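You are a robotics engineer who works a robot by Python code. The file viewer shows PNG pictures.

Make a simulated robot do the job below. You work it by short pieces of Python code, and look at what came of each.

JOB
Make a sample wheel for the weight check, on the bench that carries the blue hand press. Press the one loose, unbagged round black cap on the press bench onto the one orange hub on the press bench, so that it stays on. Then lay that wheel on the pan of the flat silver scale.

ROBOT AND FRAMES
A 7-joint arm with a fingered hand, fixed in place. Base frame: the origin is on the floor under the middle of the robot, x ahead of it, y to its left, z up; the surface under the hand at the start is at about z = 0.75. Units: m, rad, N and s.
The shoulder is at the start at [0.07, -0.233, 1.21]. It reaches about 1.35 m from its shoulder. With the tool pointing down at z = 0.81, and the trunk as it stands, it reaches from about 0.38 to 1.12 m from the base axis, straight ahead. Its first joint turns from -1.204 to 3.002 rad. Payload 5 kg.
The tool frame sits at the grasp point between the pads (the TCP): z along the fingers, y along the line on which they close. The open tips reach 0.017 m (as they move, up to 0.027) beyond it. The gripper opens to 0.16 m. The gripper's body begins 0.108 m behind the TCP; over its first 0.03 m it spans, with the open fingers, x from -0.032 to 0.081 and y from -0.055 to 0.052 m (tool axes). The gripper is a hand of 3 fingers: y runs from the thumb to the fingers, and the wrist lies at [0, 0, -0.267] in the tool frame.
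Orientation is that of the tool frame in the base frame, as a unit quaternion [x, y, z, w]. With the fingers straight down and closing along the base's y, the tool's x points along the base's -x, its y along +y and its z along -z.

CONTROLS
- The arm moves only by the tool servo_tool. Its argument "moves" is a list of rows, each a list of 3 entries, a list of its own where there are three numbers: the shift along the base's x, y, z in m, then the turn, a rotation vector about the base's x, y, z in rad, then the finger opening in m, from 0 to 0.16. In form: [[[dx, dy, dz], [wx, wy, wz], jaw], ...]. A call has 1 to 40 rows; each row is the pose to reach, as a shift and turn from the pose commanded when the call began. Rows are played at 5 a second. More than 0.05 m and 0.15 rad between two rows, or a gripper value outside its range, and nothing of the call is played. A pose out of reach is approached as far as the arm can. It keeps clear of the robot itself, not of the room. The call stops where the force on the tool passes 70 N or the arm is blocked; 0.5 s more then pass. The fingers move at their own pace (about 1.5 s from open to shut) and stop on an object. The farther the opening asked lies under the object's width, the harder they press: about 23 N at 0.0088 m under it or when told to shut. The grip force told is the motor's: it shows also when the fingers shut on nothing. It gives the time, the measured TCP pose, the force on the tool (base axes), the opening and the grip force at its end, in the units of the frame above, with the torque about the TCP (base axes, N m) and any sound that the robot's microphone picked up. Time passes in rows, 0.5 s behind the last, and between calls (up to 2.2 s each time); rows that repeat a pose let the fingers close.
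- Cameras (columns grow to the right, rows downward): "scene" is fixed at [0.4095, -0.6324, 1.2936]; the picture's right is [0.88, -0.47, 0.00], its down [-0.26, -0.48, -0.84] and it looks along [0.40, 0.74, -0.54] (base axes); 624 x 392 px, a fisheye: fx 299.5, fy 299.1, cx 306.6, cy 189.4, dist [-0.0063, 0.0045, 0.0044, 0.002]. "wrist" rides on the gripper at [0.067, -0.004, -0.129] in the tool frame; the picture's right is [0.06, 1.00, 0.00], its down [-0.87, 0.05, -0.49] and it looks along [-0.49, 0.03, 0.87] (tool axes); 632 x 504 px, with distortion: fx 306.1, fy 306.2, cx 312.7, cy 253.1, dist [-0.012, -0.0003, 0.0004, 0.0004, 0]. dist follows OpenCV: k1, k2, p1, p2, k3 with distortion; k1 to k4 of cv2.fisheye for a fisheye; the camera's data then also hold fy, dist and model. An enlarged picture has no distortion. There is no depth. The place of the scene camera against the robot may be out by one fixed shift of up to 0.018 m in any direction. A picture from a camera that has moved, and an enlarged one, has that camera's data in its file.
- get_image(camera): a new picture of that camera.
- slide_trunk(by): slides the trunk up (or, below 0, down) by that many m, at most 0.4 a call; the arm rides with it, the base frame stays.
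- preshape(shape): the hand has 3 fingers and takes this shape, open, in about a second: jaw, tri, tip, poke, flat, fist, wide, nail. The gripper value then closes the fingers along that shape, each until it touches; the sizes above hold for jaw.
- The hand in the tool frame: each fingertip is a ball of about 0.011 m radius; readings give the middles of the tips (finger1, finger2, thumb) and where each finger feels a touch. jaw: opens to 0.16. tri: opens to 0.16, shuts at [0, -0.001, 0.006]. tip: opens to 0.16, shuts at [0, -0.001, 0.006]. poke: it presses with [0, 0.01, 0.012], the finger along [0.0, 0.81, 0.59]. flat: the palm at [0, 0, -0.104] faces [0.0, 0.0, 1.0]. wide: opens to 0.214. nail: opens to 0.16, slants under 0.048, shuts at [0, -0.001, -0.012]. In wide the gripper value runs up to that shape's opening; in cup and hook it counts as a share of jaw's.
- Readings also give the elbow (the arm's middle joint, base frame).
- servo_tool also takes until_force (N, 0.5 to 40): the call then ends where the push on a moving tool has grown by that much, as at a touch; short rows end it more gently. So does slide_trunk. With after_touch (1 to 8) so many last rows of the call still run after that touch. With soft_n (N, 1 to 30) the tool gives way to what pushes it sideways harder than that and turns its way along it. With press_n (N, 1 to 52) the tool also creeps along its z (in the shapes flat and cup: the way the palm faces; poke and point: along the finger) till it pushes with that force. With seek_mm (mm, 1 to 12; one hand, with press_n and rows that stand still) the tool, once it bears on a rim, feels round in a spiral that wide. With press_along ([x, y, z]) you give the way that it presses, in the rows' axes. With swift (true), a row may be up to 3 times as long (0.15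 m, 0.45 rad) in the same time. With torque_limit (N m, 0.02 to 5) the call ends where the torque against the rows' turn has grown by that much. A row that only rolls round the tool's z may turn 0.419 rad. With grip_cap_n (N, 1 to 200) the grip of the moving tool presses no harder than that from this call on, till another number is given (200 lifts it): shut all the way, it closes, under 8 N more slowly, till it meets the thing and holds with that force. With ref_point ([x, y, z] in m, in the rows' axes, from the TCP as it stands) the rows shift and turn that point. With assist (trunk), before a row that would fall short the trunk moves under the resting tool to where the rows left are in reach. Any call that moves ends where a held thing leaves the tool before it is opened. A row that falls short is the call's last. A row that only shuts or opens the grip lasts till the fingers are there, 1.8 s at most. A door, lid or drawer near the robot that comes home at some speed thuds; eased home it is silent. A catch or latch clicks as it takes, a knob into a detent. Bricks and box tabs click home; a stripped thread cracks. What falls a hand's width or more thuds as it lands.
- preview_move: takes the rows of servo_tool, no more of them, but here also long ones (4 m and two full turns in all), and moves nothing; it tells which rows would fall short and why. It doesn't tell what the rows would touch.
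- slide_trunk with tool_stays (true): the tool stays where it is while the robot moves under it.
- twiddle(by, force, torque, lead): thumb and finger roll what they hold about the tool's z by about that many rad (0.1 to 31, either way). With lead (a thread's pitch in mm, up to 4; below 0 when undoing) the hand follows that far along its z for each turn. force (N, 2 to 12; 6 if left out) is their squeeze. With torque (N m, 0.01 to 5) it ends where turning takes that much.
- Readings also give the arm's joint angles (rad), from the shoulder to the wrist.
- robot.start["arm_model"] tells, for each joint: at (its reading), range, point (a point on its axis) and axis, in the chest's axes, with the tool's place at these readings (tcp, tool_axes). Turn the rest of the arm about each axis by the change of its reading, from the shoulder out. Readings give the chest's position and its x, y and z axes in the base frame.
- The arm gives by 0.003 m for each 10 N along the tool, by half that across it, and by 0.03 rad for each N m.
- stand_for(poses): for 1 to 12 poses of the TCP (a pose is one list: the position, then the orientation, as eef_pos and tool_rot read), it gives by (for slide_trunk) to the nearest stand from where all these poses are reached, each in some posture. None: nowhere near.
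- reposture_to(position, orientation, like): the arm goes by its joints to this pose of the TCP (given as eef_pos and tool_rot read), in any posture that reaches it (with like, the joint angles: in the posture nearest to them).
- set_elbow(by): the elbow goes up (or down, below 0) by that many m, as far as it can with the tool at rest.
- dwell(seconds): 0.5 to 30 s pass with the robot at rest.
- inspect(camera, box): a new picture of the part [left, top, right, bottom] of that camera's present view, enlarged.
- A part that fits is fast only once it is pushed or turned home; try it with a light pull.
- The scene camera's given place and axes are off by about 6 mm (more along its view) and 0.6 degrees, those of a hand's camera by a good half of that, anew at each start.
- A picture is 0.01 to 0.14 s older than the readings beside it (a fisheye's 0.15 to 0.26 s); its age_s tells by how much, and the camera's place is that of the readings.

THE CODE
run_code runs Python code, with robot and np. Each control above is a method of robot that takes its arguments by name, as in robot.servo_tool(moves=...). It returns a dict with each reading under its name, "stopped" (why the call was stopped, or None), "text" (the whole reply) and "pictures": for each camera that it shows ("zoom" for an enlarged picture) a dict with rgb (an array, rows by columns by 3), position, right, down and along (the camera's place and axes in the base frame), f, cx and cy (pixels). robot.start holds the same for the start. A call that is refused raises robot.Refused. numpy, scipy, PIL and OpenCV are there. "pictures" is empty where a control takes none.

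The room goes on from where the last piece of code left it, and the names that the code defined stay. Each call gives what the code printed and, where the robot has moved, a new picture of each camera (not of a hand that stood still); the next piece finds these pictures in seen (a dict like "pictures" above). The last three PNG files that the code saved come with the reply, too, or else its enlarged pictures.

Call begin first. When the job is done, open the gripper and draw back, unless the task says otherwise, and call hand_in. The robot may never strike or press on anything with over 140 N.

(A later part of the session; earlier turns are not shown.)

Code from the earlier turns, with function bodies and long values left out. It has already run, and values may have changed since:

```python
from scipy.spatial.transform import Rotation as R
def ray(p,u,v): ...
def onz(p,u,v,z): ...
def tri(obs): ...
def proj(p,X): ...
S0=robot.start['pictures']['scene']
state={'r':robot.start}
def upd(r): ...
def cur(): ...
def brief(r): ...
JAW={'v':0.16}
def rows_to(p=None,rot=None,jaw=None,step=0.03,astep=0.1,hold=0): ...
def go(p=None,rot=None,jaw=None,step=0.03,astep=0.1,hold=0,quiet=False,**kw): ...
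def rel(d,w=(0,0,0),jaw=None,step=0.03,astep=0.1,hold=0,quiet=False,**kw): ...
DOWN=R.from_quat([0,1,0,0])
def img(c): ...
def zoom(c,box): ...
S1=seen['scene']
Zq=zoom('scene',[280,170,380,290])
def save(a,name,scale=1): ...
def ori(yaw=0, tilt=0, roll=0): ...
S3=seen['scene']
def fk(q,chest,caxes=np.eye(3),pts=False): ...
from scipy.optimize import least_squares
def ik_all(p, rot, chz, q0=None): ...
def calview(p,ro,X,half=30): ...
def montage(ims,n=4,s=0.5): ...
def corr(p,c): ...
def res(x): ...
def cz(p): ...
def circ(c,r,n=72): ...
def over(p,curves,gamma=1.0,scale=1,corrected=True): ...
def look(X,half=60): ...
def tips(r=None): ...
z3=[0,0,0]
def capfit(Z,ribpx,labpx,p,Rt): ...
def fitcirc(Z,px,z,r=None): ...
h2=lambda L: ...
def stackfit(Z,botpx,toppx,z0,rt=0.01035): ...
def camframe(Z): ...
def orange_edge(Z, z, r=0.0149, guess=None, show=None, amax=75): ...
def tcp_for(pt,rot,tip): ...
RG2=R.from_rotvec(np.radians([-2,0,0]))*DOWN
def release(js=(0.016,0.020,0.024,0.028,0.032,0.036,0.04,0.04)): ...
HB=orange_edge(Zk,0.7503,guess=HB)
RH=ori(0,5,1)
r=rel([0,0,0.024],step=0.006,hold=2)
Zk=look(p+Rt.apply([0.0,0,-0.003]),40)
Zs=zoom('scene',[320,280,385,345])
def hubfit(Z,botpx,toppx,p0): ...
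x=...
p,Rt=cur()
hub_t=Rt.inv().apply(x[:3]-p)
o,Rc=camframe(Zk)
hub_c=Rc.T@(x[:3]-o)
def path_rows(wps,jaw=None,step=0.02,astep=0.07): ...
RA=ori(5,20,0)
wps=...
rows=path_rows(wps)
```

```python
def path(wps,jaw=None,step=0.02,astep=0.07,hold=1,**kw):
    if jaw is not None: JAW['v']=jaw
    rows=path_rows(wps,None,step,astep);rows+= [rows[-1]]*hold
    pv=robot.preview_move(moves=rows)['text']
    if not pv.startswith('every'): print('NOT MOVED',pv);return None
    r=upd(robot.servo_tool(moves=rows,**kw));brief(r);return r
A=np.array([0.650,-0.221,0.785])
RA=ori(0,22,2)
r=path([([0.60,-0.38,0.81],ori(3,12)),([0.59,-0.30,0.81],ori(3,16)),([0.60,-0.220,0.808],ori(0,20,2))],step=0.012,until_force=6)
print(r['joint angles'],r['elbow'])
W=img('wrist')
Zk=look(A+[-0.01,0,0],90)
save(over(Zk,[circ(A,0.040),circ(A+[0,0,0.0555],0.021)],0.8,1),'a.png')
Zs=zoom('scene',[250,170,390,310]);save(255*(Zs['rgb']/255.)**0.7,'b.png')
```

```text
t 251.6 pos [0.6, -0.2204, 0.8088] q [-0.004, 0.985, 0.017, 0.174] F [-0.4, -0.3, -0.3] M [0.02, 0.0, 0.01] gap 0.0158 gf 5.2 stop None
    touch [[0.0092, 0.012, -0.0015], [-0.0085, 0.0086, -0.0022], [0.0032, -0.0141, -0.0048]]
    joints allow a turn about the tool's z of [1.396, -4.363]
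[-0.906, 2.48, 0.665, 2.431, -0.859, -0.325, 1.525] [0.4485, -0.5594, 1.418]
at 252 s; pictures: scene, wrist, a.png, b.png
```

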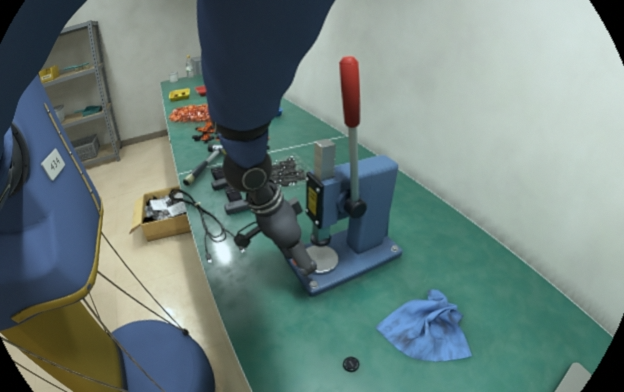

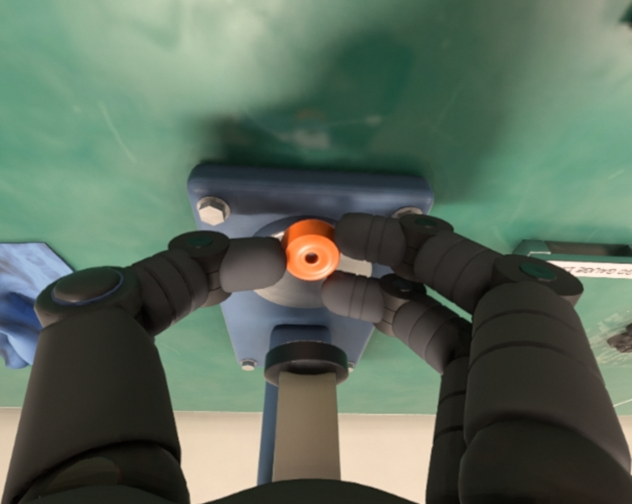

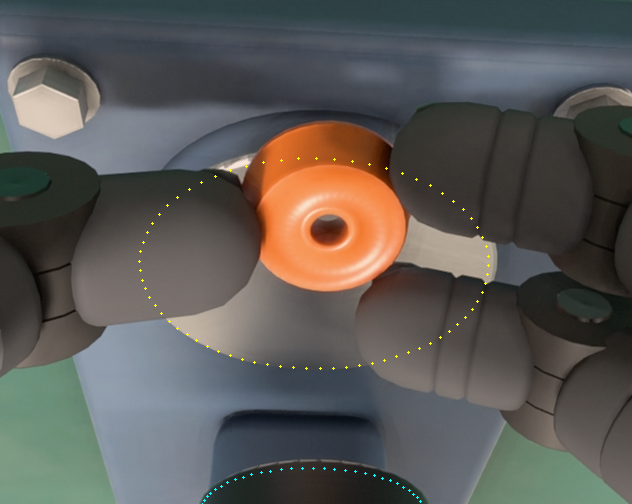

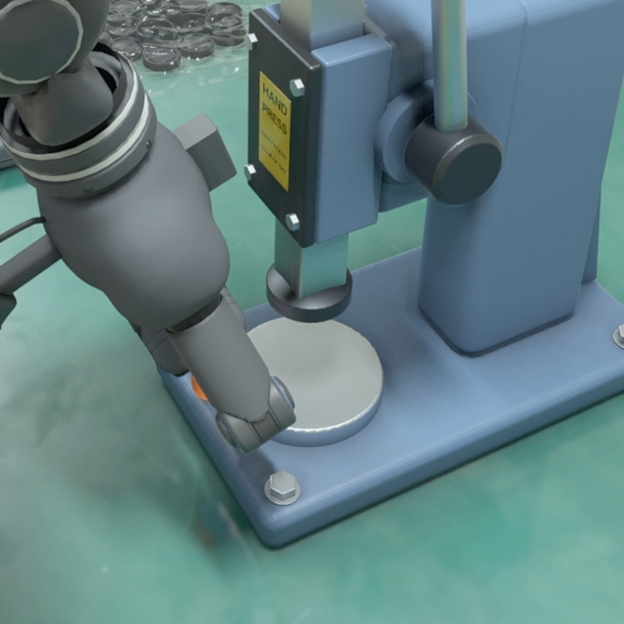

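```python
Zsb=Zs;pb,Rb=cur()
# calibrate the scene camera with known points (Zq: zoom of the press, Zp: whole press)
kn=[(Zq,227,577,[0.6057,-0.2764,0.7796]),(Zq,113,406,[0.6064,-0.1681,0.7808]),(Zq,254,445,[0.650,-0.221,0.785]),(Zq,448,203,[0.6882,-0.2877,0.9497]),(Zq,254,294,[0.6281,-0.2487,0.9002]),(S1,362,326,[0.642,-0.404,0.7595]),(seen['scene'],351,364,[0.5795,-0.4603,0.756])]
def f(c):
    return np.r_[np.concatenate([(proj(corr(p,c),X)[0]-[u,v])/p['f']*600 for p,u,v,X in kn]),c[:3]/0.01,c[3:]/0.012]
s=least_squares(f,np.zeros(6));CS=s.x;print(CS,s.fun.round(1))
def cs(p): return corr(p,CS)
# hand outline model overlay
def box(lo,hi,n=12):
    P=[];t=np.linspace(0,1,n)
    for a in range(3):
        for b0 in (0,1):
            for b1 in (0,1):
                for tt in t:
                    q=[0,0,0];q[a]=tt;q[(a+1)%3]=b0;q[(a+2)%3]=b1;P.append(np.array(lo)+np.array(q)*(np.array(hi)-np.array(lo)))
    return np.array(P)
im=over(cs(Zsb),[pb+Rb.apply(box([-0.035,-0.055,-0.167],[0.035,0.052,-0.108])),box([0.628,-0.249,0.900],[0.669,-0.193,1.0])],0.7,2,corrected=False);save(im,'a.png')
save(S3['rgb'][220:370,320:520],'b.png',5)
save(S0['rgb'][60:260,240:420],'c.png',5)
```

```text
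[-0.0004 -0.0032 -0.0079 -0.0122  0.0152  0.0186] [ 0.2  0.5  0.6  0.3 -0.1 -0.9  1.1 -0.  -1.9  0.7  0.4  0.2 -0.2 -0.9
 -0.  -0.3 -0.8 -1.   1.3  1.5]
at 252 s; pictures: a.png, b.png, c.png
```

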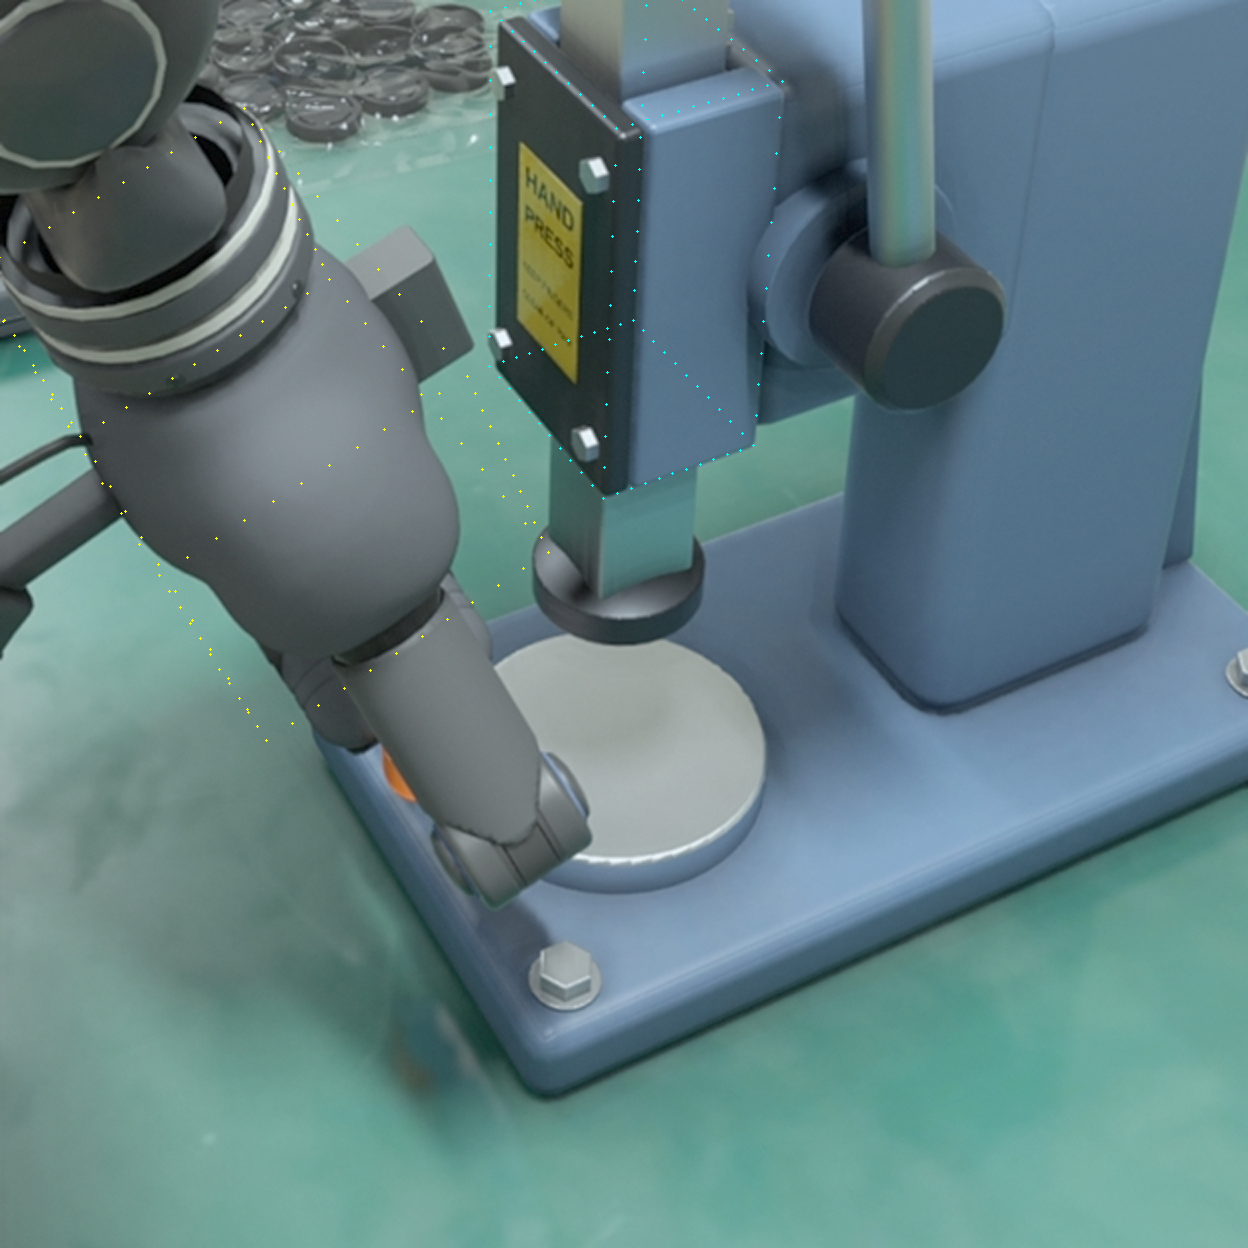

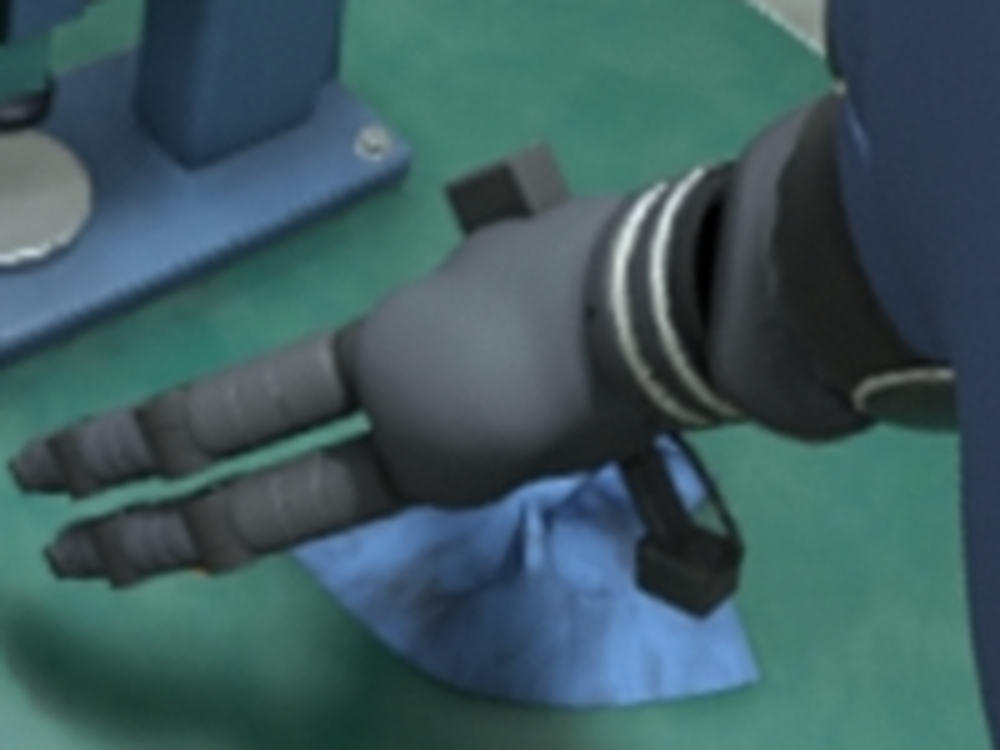

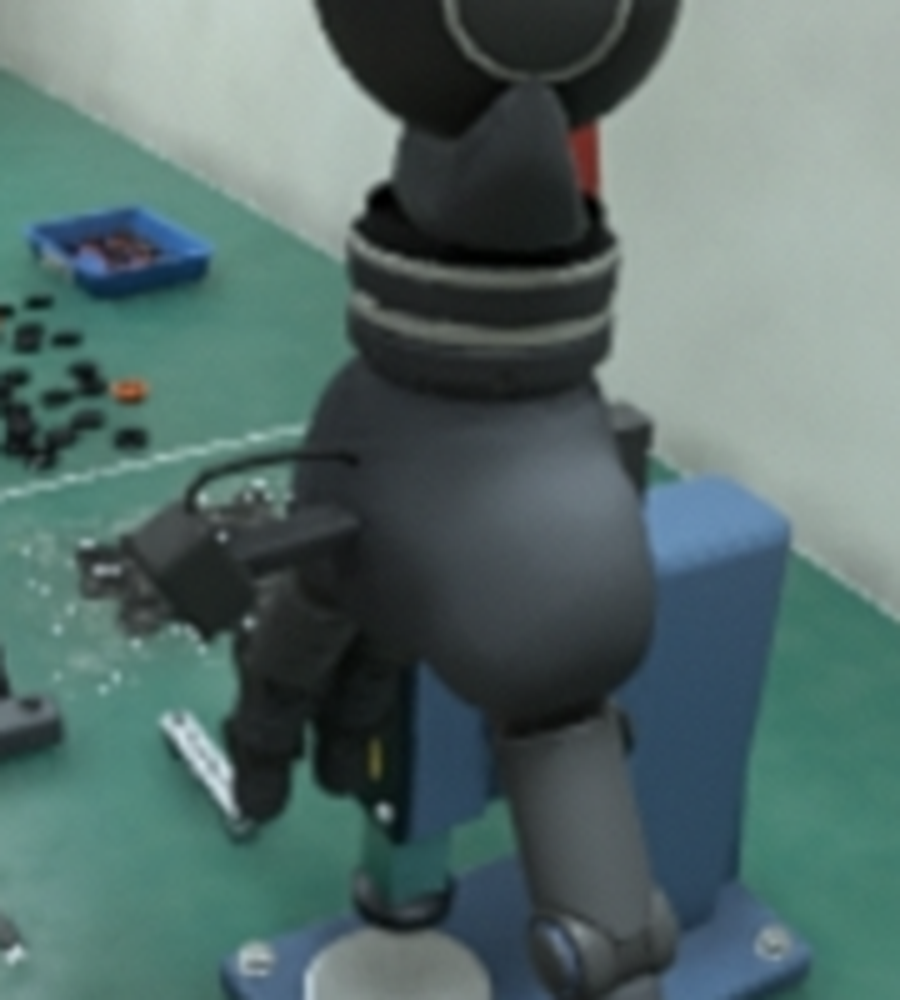

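```python
def intool(P,p,Rt):
    q=dict(P);Ri=Rt.inv();q['position']=Ri.apply(P['position']-p)
    for k in ('right','down','along'): q[k]=Ri.apply(P[k])
    return q
Ta=intool(cs(Zsb),pb,Rb);Tb=intool(cs(S3),np.array([0.6491,-0.4193,0.871]),R.from_quat([0.676,-0.674,-0.21,-0.213]));Tc=intool(cs(S0),np.array([0.5789,-0.3556,0.9708]),DOWN)
print(tri([(Ta,407/2,227/2),(Tb,320+512/5-.4,220+163/5-.4)]))
print(tri([(Ta,433/2,261/2),(Tb,320+545/5-.4,220+145/5-.4),(Tc,240+653/5-.4,60+422/5-.4)]))
for yy in (-0.012,):
    o,d=ray(Ta,473/2,345/2);print(o+d*(yy-o[1])/d[1])
o,d=ray(Tb,320+447/5-.4,220+188/5-.4);print(o+d*(0.012-o[1])/d[1])
```

```text
(array([-0.0464,  0.0051, -0.1527]), [0.0021, 0.0021])
(array([-0.0466, -0.0083, -0.1526]), [0.0012, 0.0027, 0.0015])
[-0.0475 -0.012  -0.128 ]
[-0.0454  0.012  -0.1327]
at 252 s; pictures: none, as the robot has not moved
```

```python
RA=ori(0,23,2)
o,Rc=camframe(img('wrist'));hubw=o+Rc@hub_c;p,Rt=cur();print(hubw,Rt.inv().apply(hubw-p),hub_t)
tg=np.array([0.626,-0.2205,0.797])-RA.apply(hub_t);print(tg)
r=path([([0.607,tg[1],0.804],RA),(tg,RA)],step=0.004,astep=0.03,hold=2,until_force=3)
print(r['joint angles'])
Zk=look(A+[-0.02,0,0.003],80)
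o,Rc=camframe(Zk);hubw=o+Rc@hub_c;print('hub',hubw)
save(over(Zk,[circ(A,0.040),circ([hubw[0],hubw[1],0.785],0.0149)],0.8,1),'a.png')
Zs=zoom('scene',[260,180,380,300]);save(255*(Zs['rgb']/255.)**0.7,'b.png')
```

```text
[ 0.5987 -0.2211  0.8067] [ 0.002  -0.0008  0.0015] [ 0.004  -0.0014 -0.0006]
[ 0.6299 -0.219   0.798 ]
t 253.9 pos [0.631, -0.2185, 0.7973] q [-0.004, 0.98, 0.018, 0.199] F [0.6, 0.9, 0.1] M [0.04, 0.0, 0.03] gap 0.0159 gf 4.9 stop None
    mean force [0.11, 0.04, -0.03]
    touch [[0.0092, 0.0119, -0.0018], [-0.0095, 0.0081, -0.0022], [0.0034, -0.0138, -0.0033]]
    joints allow a turn about the tool's z of [1.396, -4.363]
[-0.941, 2.484, 0.663, 2.389, -0.836, -0.387, 1.489]
hub [ 0.6268 -0.2198  0.7968]
at 254 s; pictures: scene, wrist, a.png, b.png
```

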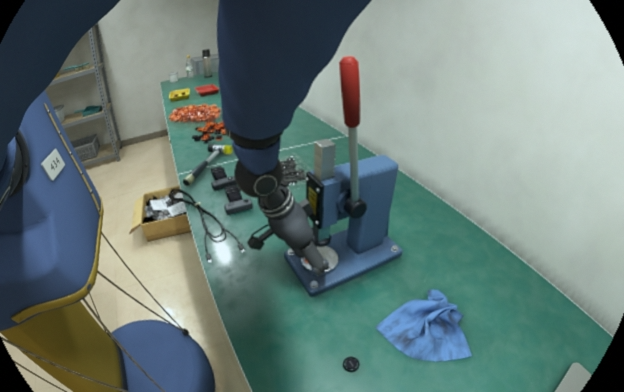

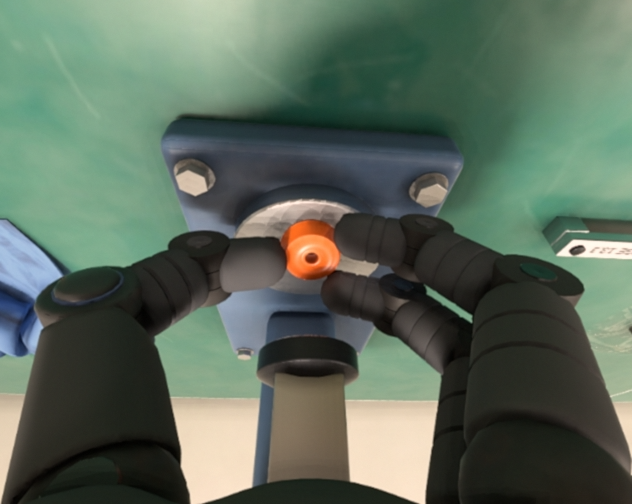

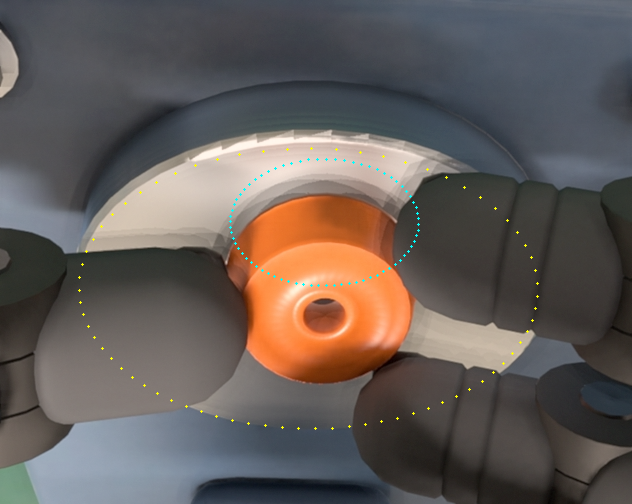

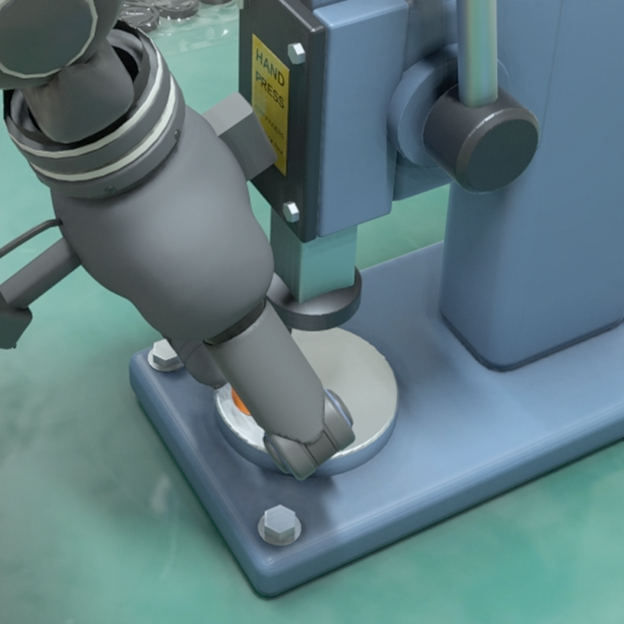

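```python
r=rel([-0.001,-0.0005,0],quiet=True)
r=rel([0,0,-0.014],step=0.001,until_force=1.3)
Zk=look(A+[-0.02,0,0.003],80)
o,Rc=camframe(Zk);hubw=o+Rc@hub_c;print('hub',hubw)
save(over(Zk,[circ(A,0.040),circ([hubw[0],hubw[1],0.785],0.0149)],0.8,1),'a.png')
```

```text
t 256.5 pos [0.6285, -0.2187, 0.7921] q [-0.004, 0.98, 0.018, 0.199] F [0.2, -0.7, 2.3] M [0.01, 0.04, -0.01] gap 0.0152 gf 5.1 stop stopped in row 7: the force on the tool changed by as much as was asked; the commanded pose now lies on the row's line, as far along as the tool got
    touch [[0.0109, 0.0118, -0.0012], [-0.0087, 0.008, -0.001], [0.0035, -0.015, -0.0025]]
    joints allow a turn about the tool's z of [1.396, -4.363]
    stopped in row 7 the force on the tool changed by as much as was asked; the commanded pose now lies on the row's line, as far along as the tool got
hub [ 0.6254 -0.2206  0.7902]
at 256 s; pictures: scene, wrist, a.png
```

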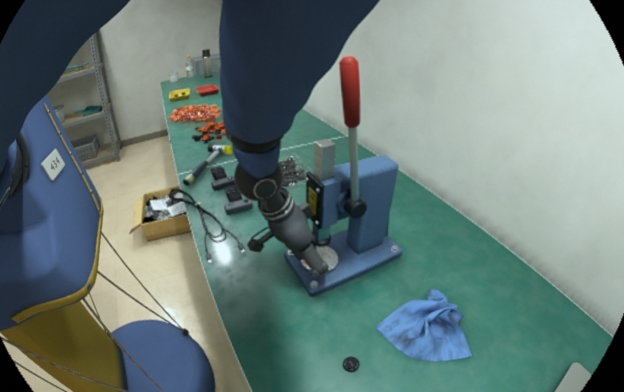

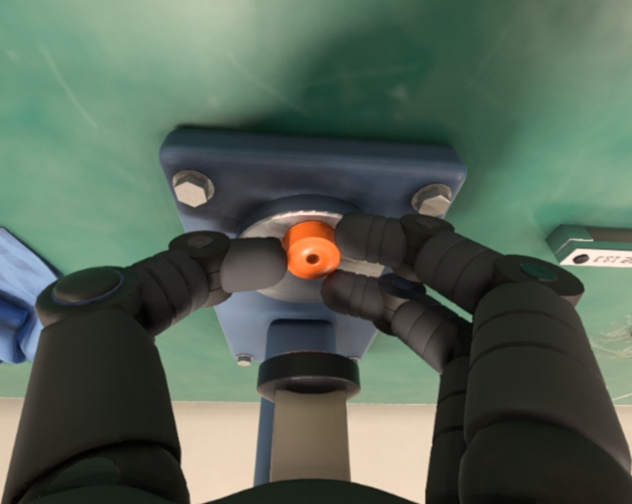

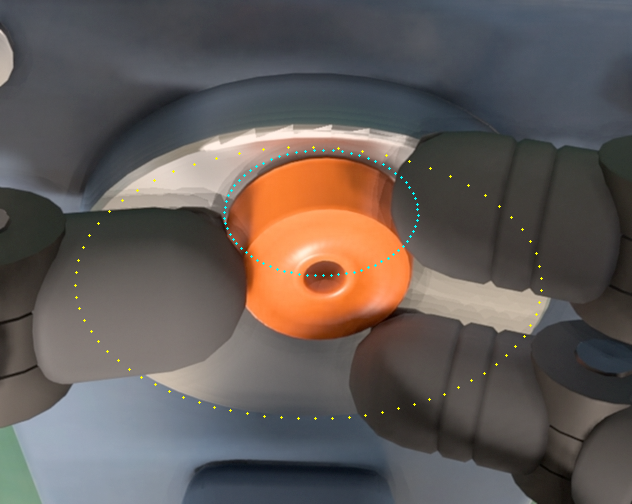

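```python
r=rel([0,0,0.0005],quiet=True)
r=release((0.012,0.016,0.020,0.024,0.028,0.032,0.036,0.04,0.04));brief(r)
r=rel([-0.003,0,0.02],step=0.004,until_force=3)
r=rel([0,0,0],hold=1,quiet=True)
Zk=look(A+[-0.02,0,0.003],70)
HA=orange_edge(Zk,0.7853,guess=[0.625,-0.2205])
save(over(Zk,[circ(A,0.040),circ(HA,0.0149),circ(HA+[0,0,0.0092],0.01245)],0.8,2),'a.png')
```

```text
t 260.1 pos [0.6284, -0.2188, 0.7917] q [-0.004, 0.98, 0.018, 0.199] F [0.4, -0.1, 0.5] M [0.01, 0.0, -0.02] gap 0.0382 gf 0.1 stop None
    mean force [-0.03, -0.03, -0.17]
    joints allow a turn about the tool's z of [1.396, -4.363]
t 261.7 pos [0.6254, -0.2187, 0.8121] q [-0.004, 0.98, 0.018, 0.199] F [0.0, 0.6, 0.2] M [0.0, 0.01, 0.0] gap 0.0382 gf 0.1 stop None
    joints allow a turn about the tool's z of [1.396, -4.363]
hub base [ 0.6274 -0.2214] n 31 inl 31
at 262 s; pictures: scene, wrist, a.png
```

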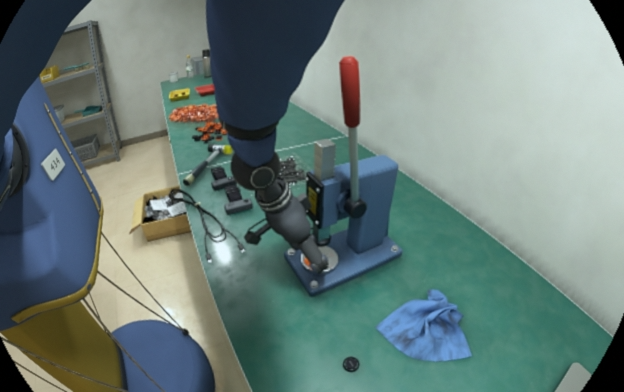

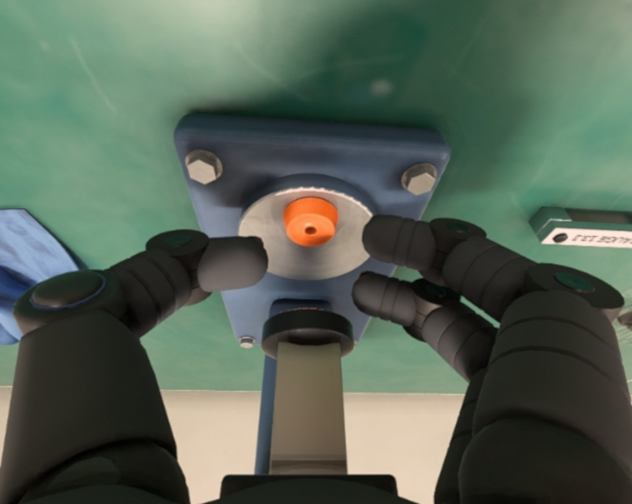

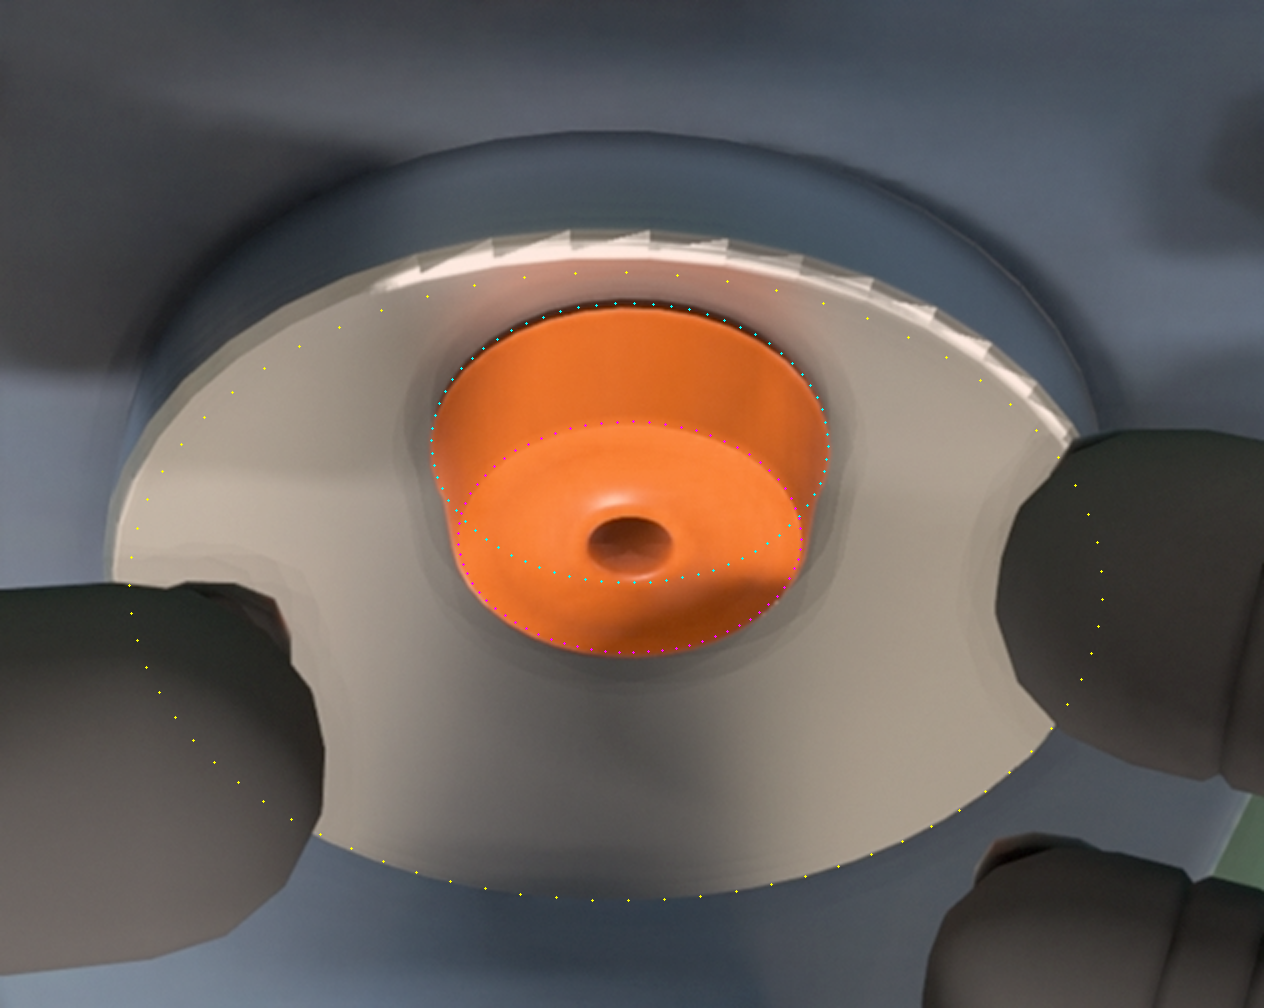

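```python
ap=h2([(114,570),(130,485),(200,395),(340,305),(620,258),(870,297),(1000,370),(1062,445),(1050,730),(900,843),(620,901),(400,868),(320,836)])
for z in (0.784,0.785,0.786,0.787): print(z,fitcirc(Zk,ap,z),fitcirc(Zk,h2([(431,445),(830,450),(630,305),(480,352),(785,358)]),z+0.0005))
r=path([([0.60,-0.220,0.815],ori(0,20,2)),([0.59,-0.30,0.815],ori(3,16)),([0.585,-0.40,0.81],ori(0,8))],step=0.015,until_force=6)
RC=ori(0,4,1)
r=go([0.5795,-0.4603,0.775],RC,step=0.012,hold=2,quiet=True)
Zk=look([0.5795,-0.4603,0.756],44)
save(over(Zk,[circ([0.5795,-0.4603,0.756],0.01035)],0.55,1),'a.png');brief(r)
```

```text
0.784 (array([ 0.6504, -0.2212,  0.784 ]), np.float64(0.04117643558856763), np.float64(0.00022494411285686432)) (array([ 0.6285, -0.2213,  0.7845]), np.float64(0.015115280220488289), np.float64(3.8802923847761786e-05))
0.785 (array([ 0.6492, -0.2213,  0.785 ]), np.float64(0.04082725246451538), np.float64(0.00022303654881099505)) (array([ 0.6275, -0.2213,  0.7855]), np.float64(0.014986554284029967), np.float64(3.847246734042048e-05))
0.786 (array([ 0.648 , -0.2214,  0.786 ]), np.float64(0.04047806934046495), np.float64(0.0002211289847651257)) (array([ 0.6265, -0.2214,  0.7865]), np.float64(0.014857828347572941), np.float64(3.81420108330646e-05))
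0.787 (array([ 0.6468, -0.2214,  0.787 ]), np.float64(0.040128886216412), np.float64(0.00021922142071927048)) (array([ 0.6255, -0.2215,  0.7875]), np.float64(0.014729102411111545), np.float64(3.781155432573991e-05))
t 270.8 pos [0.5852, -0.4, 0.811] q [0.002, 0.997, -0.001, 0.072] F [0.4, -0.2, -0.4] M [-0.02, 0.0, 0.03] gap 0.0382 gf 0.0 stop None
    joints allow a turn about the tool's z of [1.92, -4.014]
t 272.6 pos [0.58, -0.4605, 0.7742] q [-0.002, 0.999, 0.008, 0.033] F [-0.2, -0.2, 0.6] M [0.02, 0.0, 0.01] gap 0.0382 gf 0.1 stop None
    mean force [-0.25, -0.18, 0.15]
    joints allow a turn about the tool's z of [2.094, -4.014]
at 273 s; pictures: scene, wrist, a.png
```

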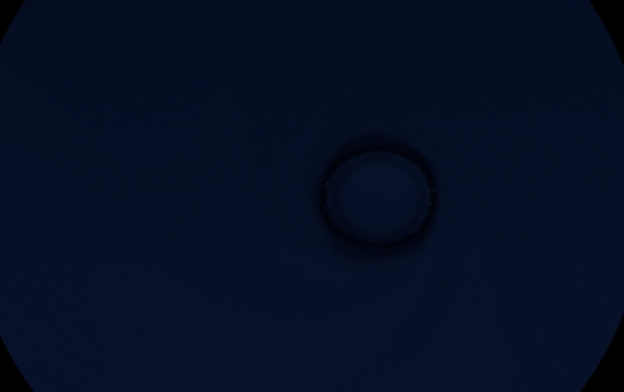

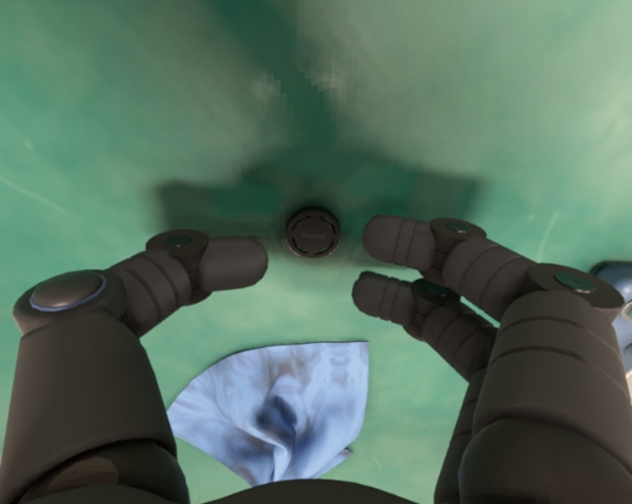

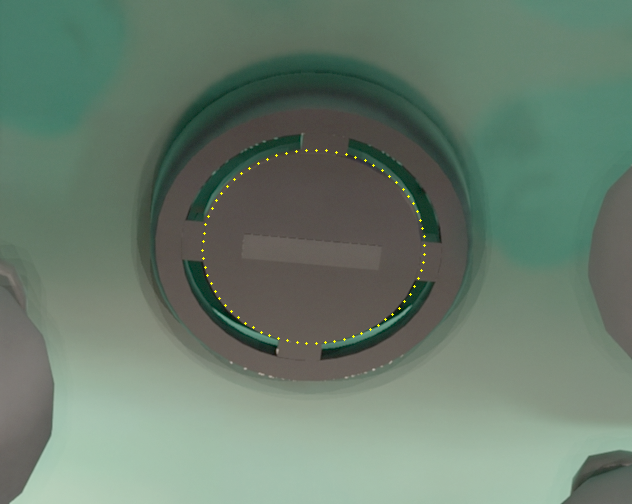

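```python
r=rel([0.0,0.0,-0.017],step=0.006,quiet=True)
r=rel([0,0,-0.012],step=0.002,until_force=1.5)
r=upd(robot.servo_tool(moves=[[z3,z3,0.0]]*7,press_n=2,grip_cap_n=5));brief(r);JAW['v']=0.0
r=rel([0,0,0.024],step=0.006,hold=3);print(r['fingertips'])
p,Rt=cur()
Zk=look(p+Rt.apply([0.001,0,-0.005]),36)
save((255*(Zk['rgb']/255.)**0.5),'a.png',2)
```

```text
t 275.3 pos [0.5808, -0.4615, 0.7503] q [-0.002, 0.999, 0.008, 0.033] F [0.3, 0.0, 0.9] M [0.02, 0.06, 0.01] gap 0.0389 gf 0.0 stop stopped in row 6: the force on the tool changed by as much as was asked; the commanded pose now lies on the row's line, as far along as the tool got
    touch [[0.0208, 0.0242, -0.0011], None, None]
    joints allow a turn about the tool's z of [2.094, -4.014]
    stopped in row 6 the force on the tool changed by as much as was asked; the commanded pose now lies on the row's line, as far along as the tool got
t 278.2 pos [0.5809, -0.4617, 0.7501] q [-0.002, 0.999, 0.008, 0.033] F [1.3, 0.0, 1.7] M [0.02, -0.01, 0.03] gap 0.0186 gf 4.8 stop None
    mean force [0.41, 0.21, 2.24]
    touch [[0.0086, 0.0095, -0.0016], [-0.0088, 0.0141, -0.0012], [-0.0009, -0.0154, -0.0052]]
    joints allow a turn about the tool's z of [2.094, -4.014]
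t 279.7 pos [0.579, -0.4604, 0.774] q [-0.002, 0.999, 0.008, 0.033] F [-0.1, -1.0, 0.5] M [0.02, -0.01, 0.02] gap 0.0183 gf 3.7 stop None
    mean force [0.29, 0.03, -0.14]
    touch [[0.0091, 0.0101, -0.0023], [-0.0089, 0.0133, -0.0012], [-0.0012, -0.0154, -0.0036]]
    joints allow a turn about the tool's z of [2.094, -4.014]
[[0.0148, 0.0169, -0.0123], [-0.0149, 0.0196, -0.0115], [0.0004, -0.0237, -0.0124]]
at 280 s; pictures: scene, wrist, a.png
```

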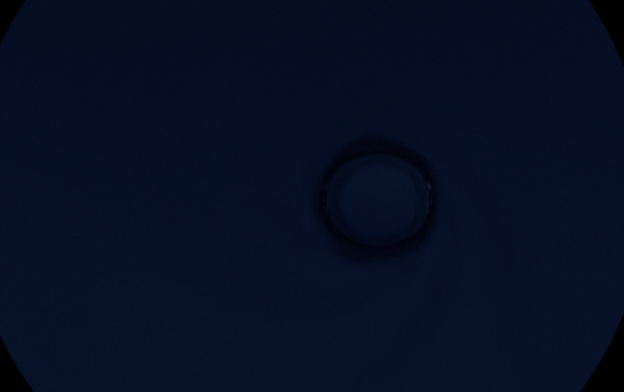

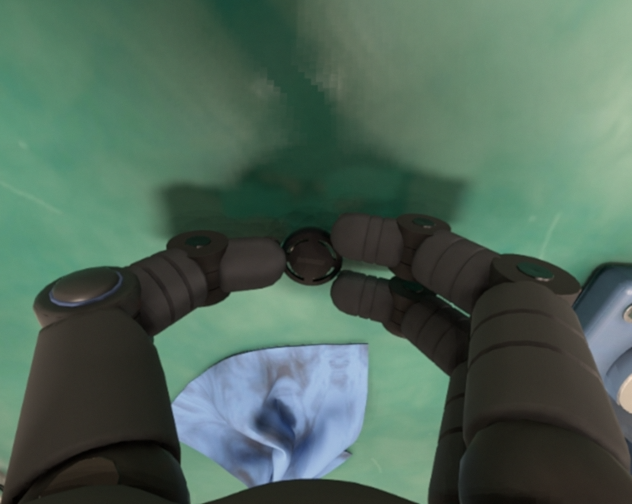

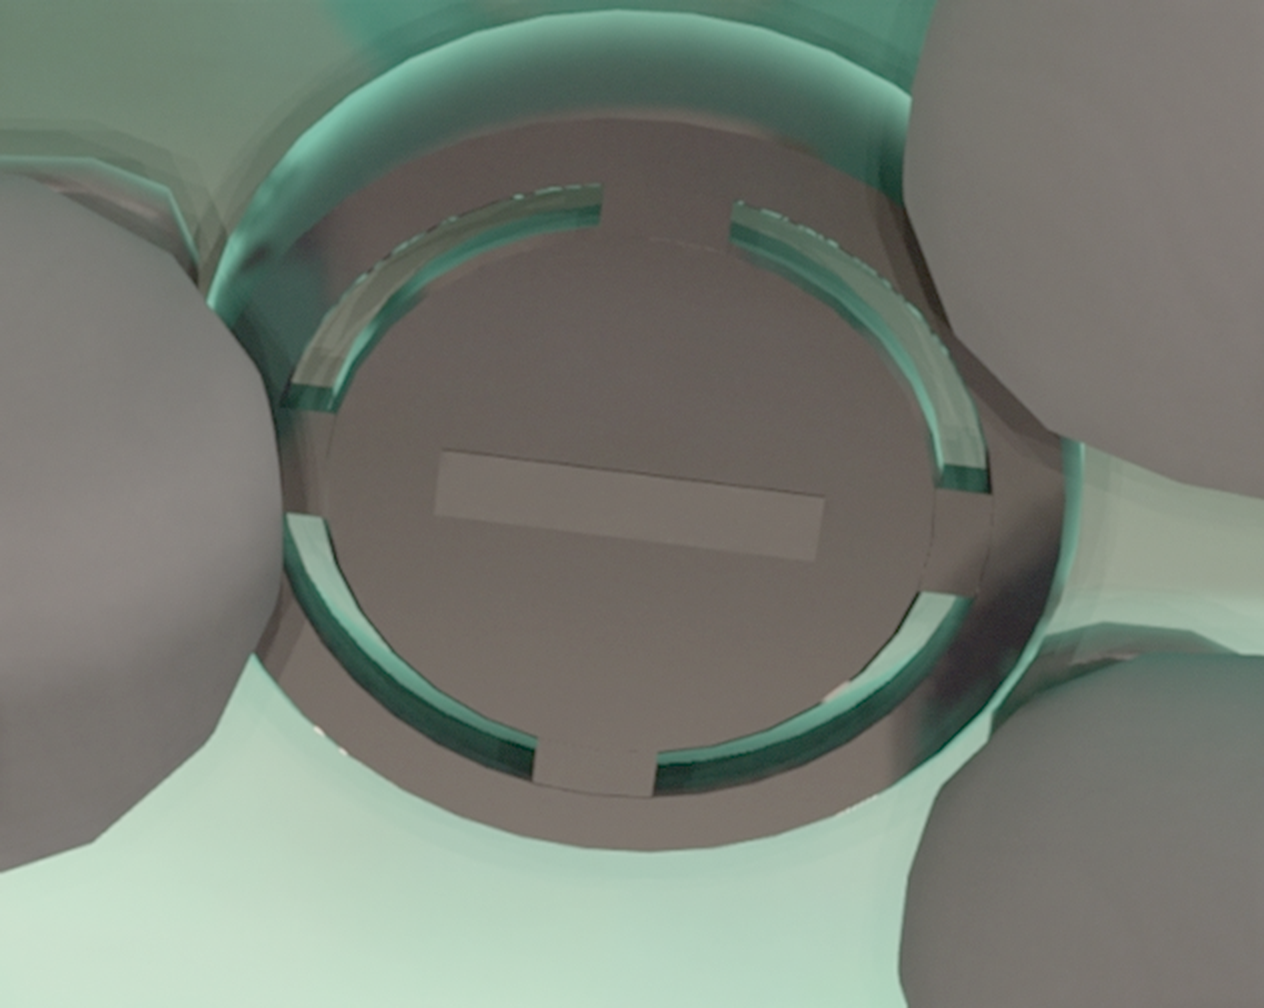

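```python
x=capfit(Zk,h2([(599,235),(729,250),(935,487),(921,593),(658,752),(537,738),(325,517),(334,412)]),h2([(440,450),(825,495),(815,561),(434,515)]),*cur())
nrm=R.from_rotvec([x[3],x[4],0]).apply([0,0,1]);bot=x[:3]-0.006*nrm
o,Rc=camframe(Zk);botc=Rc.T@(bot-o);nc=Rc.T@nrm;p,Rt=cur();bot_t=Rt.inv().apply(bot-p);print(bot_t)
RA=ori(0,22,-np.degrees(x[3])+1 if abs(np.degrees(x[3]))<6 else 0);print(np.degrees(R.from_quat(RA.as_quat()).as_euler('xyz')),RA.apply(Rt.inv().apply(nrm)))
tg=np.array([0.6272,-0.2213,0.785+0.0095+0.012])-RA.apply(bot_t);print(tg)
r=path([([0.585,-0.42,0.81],ori(0,8)),([0.59,-0.30,0.815],ori(3,16)),([0.60,tg[1],0.812],RA)],step=0.012,until_force=6)
r=path([(tg,RA)],step=0.004,astep=0.03,hold=2,until_force=3)
p,Rt=cur()
Zk=look(p+Rt.apply([0.005,0,0.004]),56)
o,Rc=camframe(Zk);print('cap bottom',o+Rc@botc,Rc@nc)
HA=orange_edge(Zk,0.7858,guess=[0.627,-0.2213])
save(over(Zk,[circ(HA,0.0149),circ(HA+[0,0,0.0092],0.01245),circ(A,0.0408)],0.55,2),'a.png')
Zs=zoom('scene',[260,180,380,300]);save(255*(Zs['rgb']/255.)**0.7,'b.png')
```

```text
centre [ 0.5789 -0.4606  0.7769] in tool [-0.0001 -0.0002 -0.0029] tilt deg [ 3.4262 -1.3433 87.3621] [0.0065 0.0013] rms 0.6495265614612512
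[0.0002 0.0001 0.003 ]
[-177.5738   22.     -180.    ] [-0.3351 -0.0015  0.9422]
[ 0.6262 -0.2212  0.8094]
t 290.3 pos [0.6004, -0.2208, 0.8119] q [0.005, 0.982, -0.022, 0.188] F [0.7, 0.2, 0.2] M [-0.04, 0.01, -0.01] gap 0.0183 gf 3.6 stop None
    touch [[0.009, 0.0098, -0.0022], [-0.0095, 0.0123, -0.0018], [-0.0017, -0.0153, -0.0032]]
    joints allow a turn about the tool's z of [1.396, -4.538]
t 292.3 pos [0.6262, -0.2228, 0.8089] q [0.005, 0.981, -0.018, 0.193] F [-0.4, 0.4, -1.0] M [0.04, 0.03, -0.01] gap 0.0183 gf 4.3 stop None
    mean force [0.42, -0.06, -0.26]
    touch [[0.009, 0.0096, -0.0026], [-0.0088, 0.013, -0.0012], [-0.0013, -0.0155, -0.0024]]
    joints allow a turn about the tool's z of [1.396, -4.538]
cap bottom [ 0.6276 -0.223   0.8075] [-0.3406 -0.0071  0.9402]
hub base [ 0.6264 -0.2203] n 27 inl 27
at 292 s; pictures: scene, wrist, a.png, b.png
```

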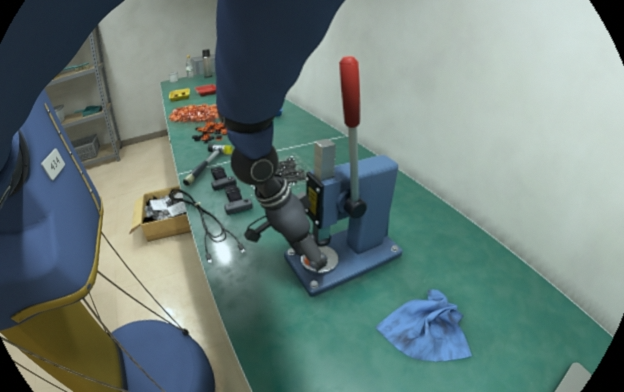

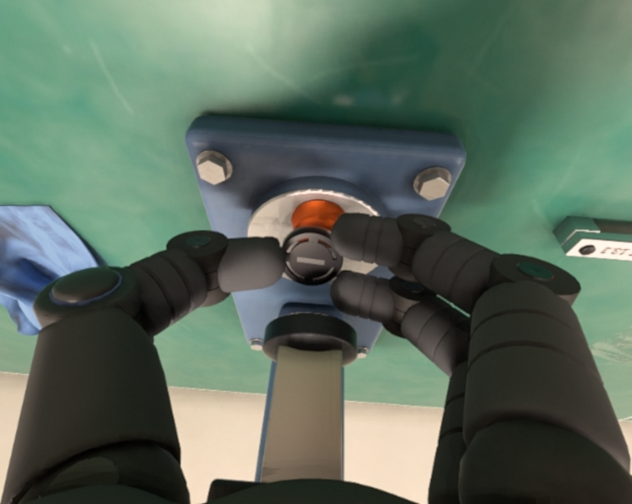

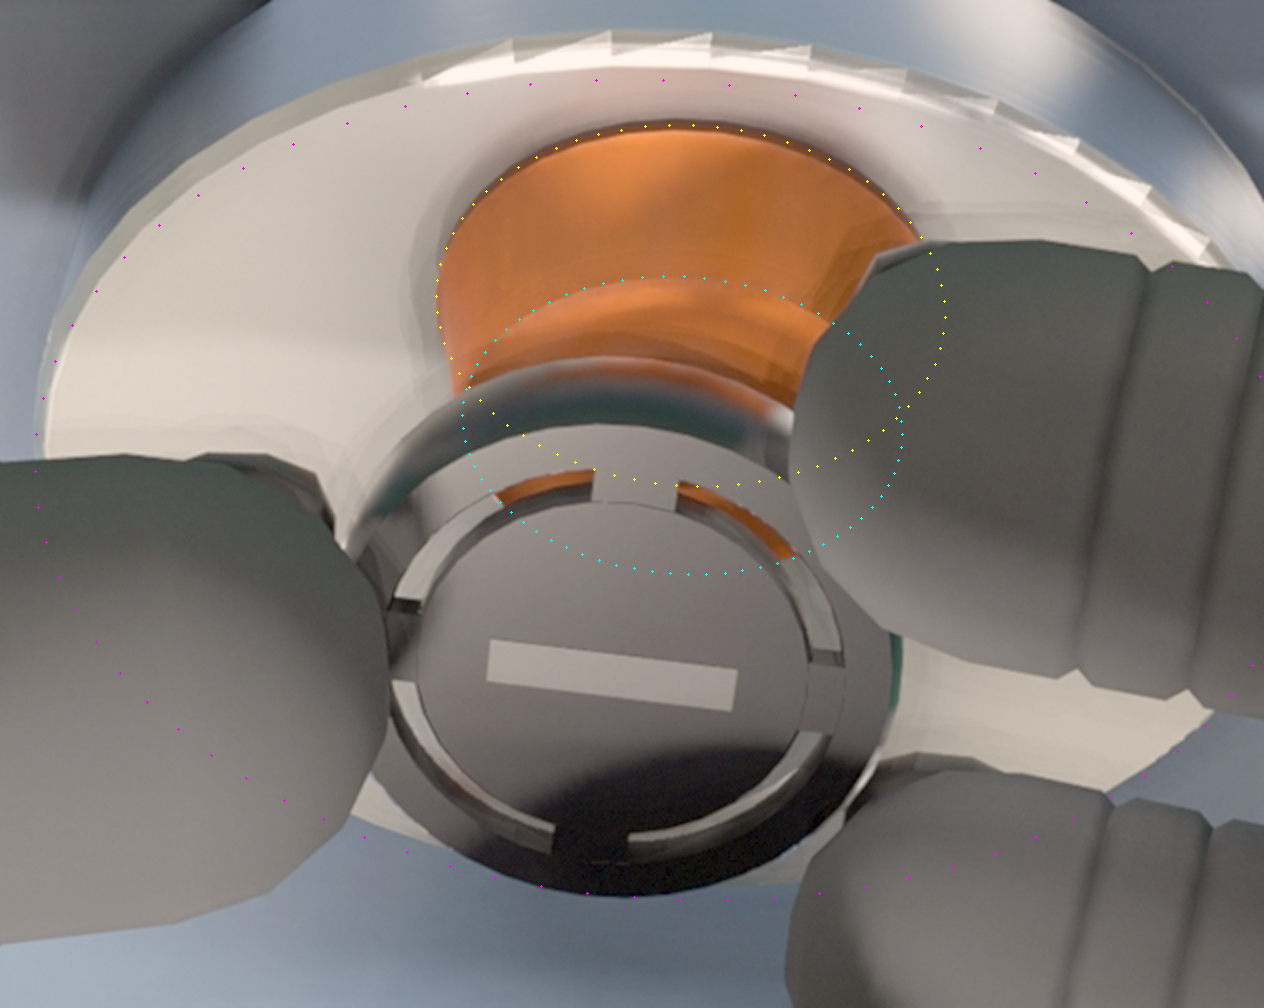

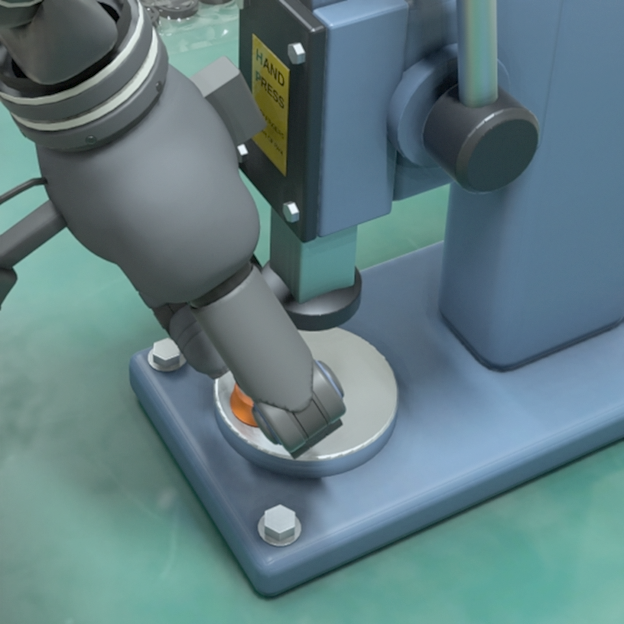

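```python
def align_check(half=50):
    p,Rt=cur()
    Z=look(p+Rt.apply([0.004,0,0.004]),half)
    o,Rc=camframe(Z);b=o+Rc@botc
    H=orange_edge(Z,0.7858,guess=HA,amax=70)
    print('cap bottom',b,'normal',Rc@nc,'hub-cap',H[:2]-b[:2])
    return Z,H,b
r=rel([-0.0012,0.0027,-0.0065],w=np.radians([0,1.5,0]),step=0.002,hold=2,until_force=2)
Zk,H,b=align_check()
save(over(Zk,[circ(H,0.0149),circ(H+[0,0,0.0092],0.01245)],0.55,2),'a.png')
```

```text
t 294.0 pos [0.625, -0.2198, 0.8018] q [0.004, 0.983, -0.022, 0.18] F [-0.2, -0.8, 0.5] M [0.01, -0.01, 0.03] gap 0.0183 gf 3.3 stop None
    mean force [0.23, 0.14, 0.06]
    touch [[0.0099, 0.0105, -0.0023], [-0.0091, 0.0132, -0.0008], [-0.0016, -0.0158, -0.0036]]
    joints allow a turn about the tool's z of [1.396, -4.538]
hub base [ 0.6257 -0.2203] n 27 inl 23
cap bottom [ 0.6252 -0.2203  0.8015] normal [-0.3169 -0.0003  0.9485] hub-cap [0.0005 0.    ]
at 294 s; pictures: scene, wrist, a.png
```

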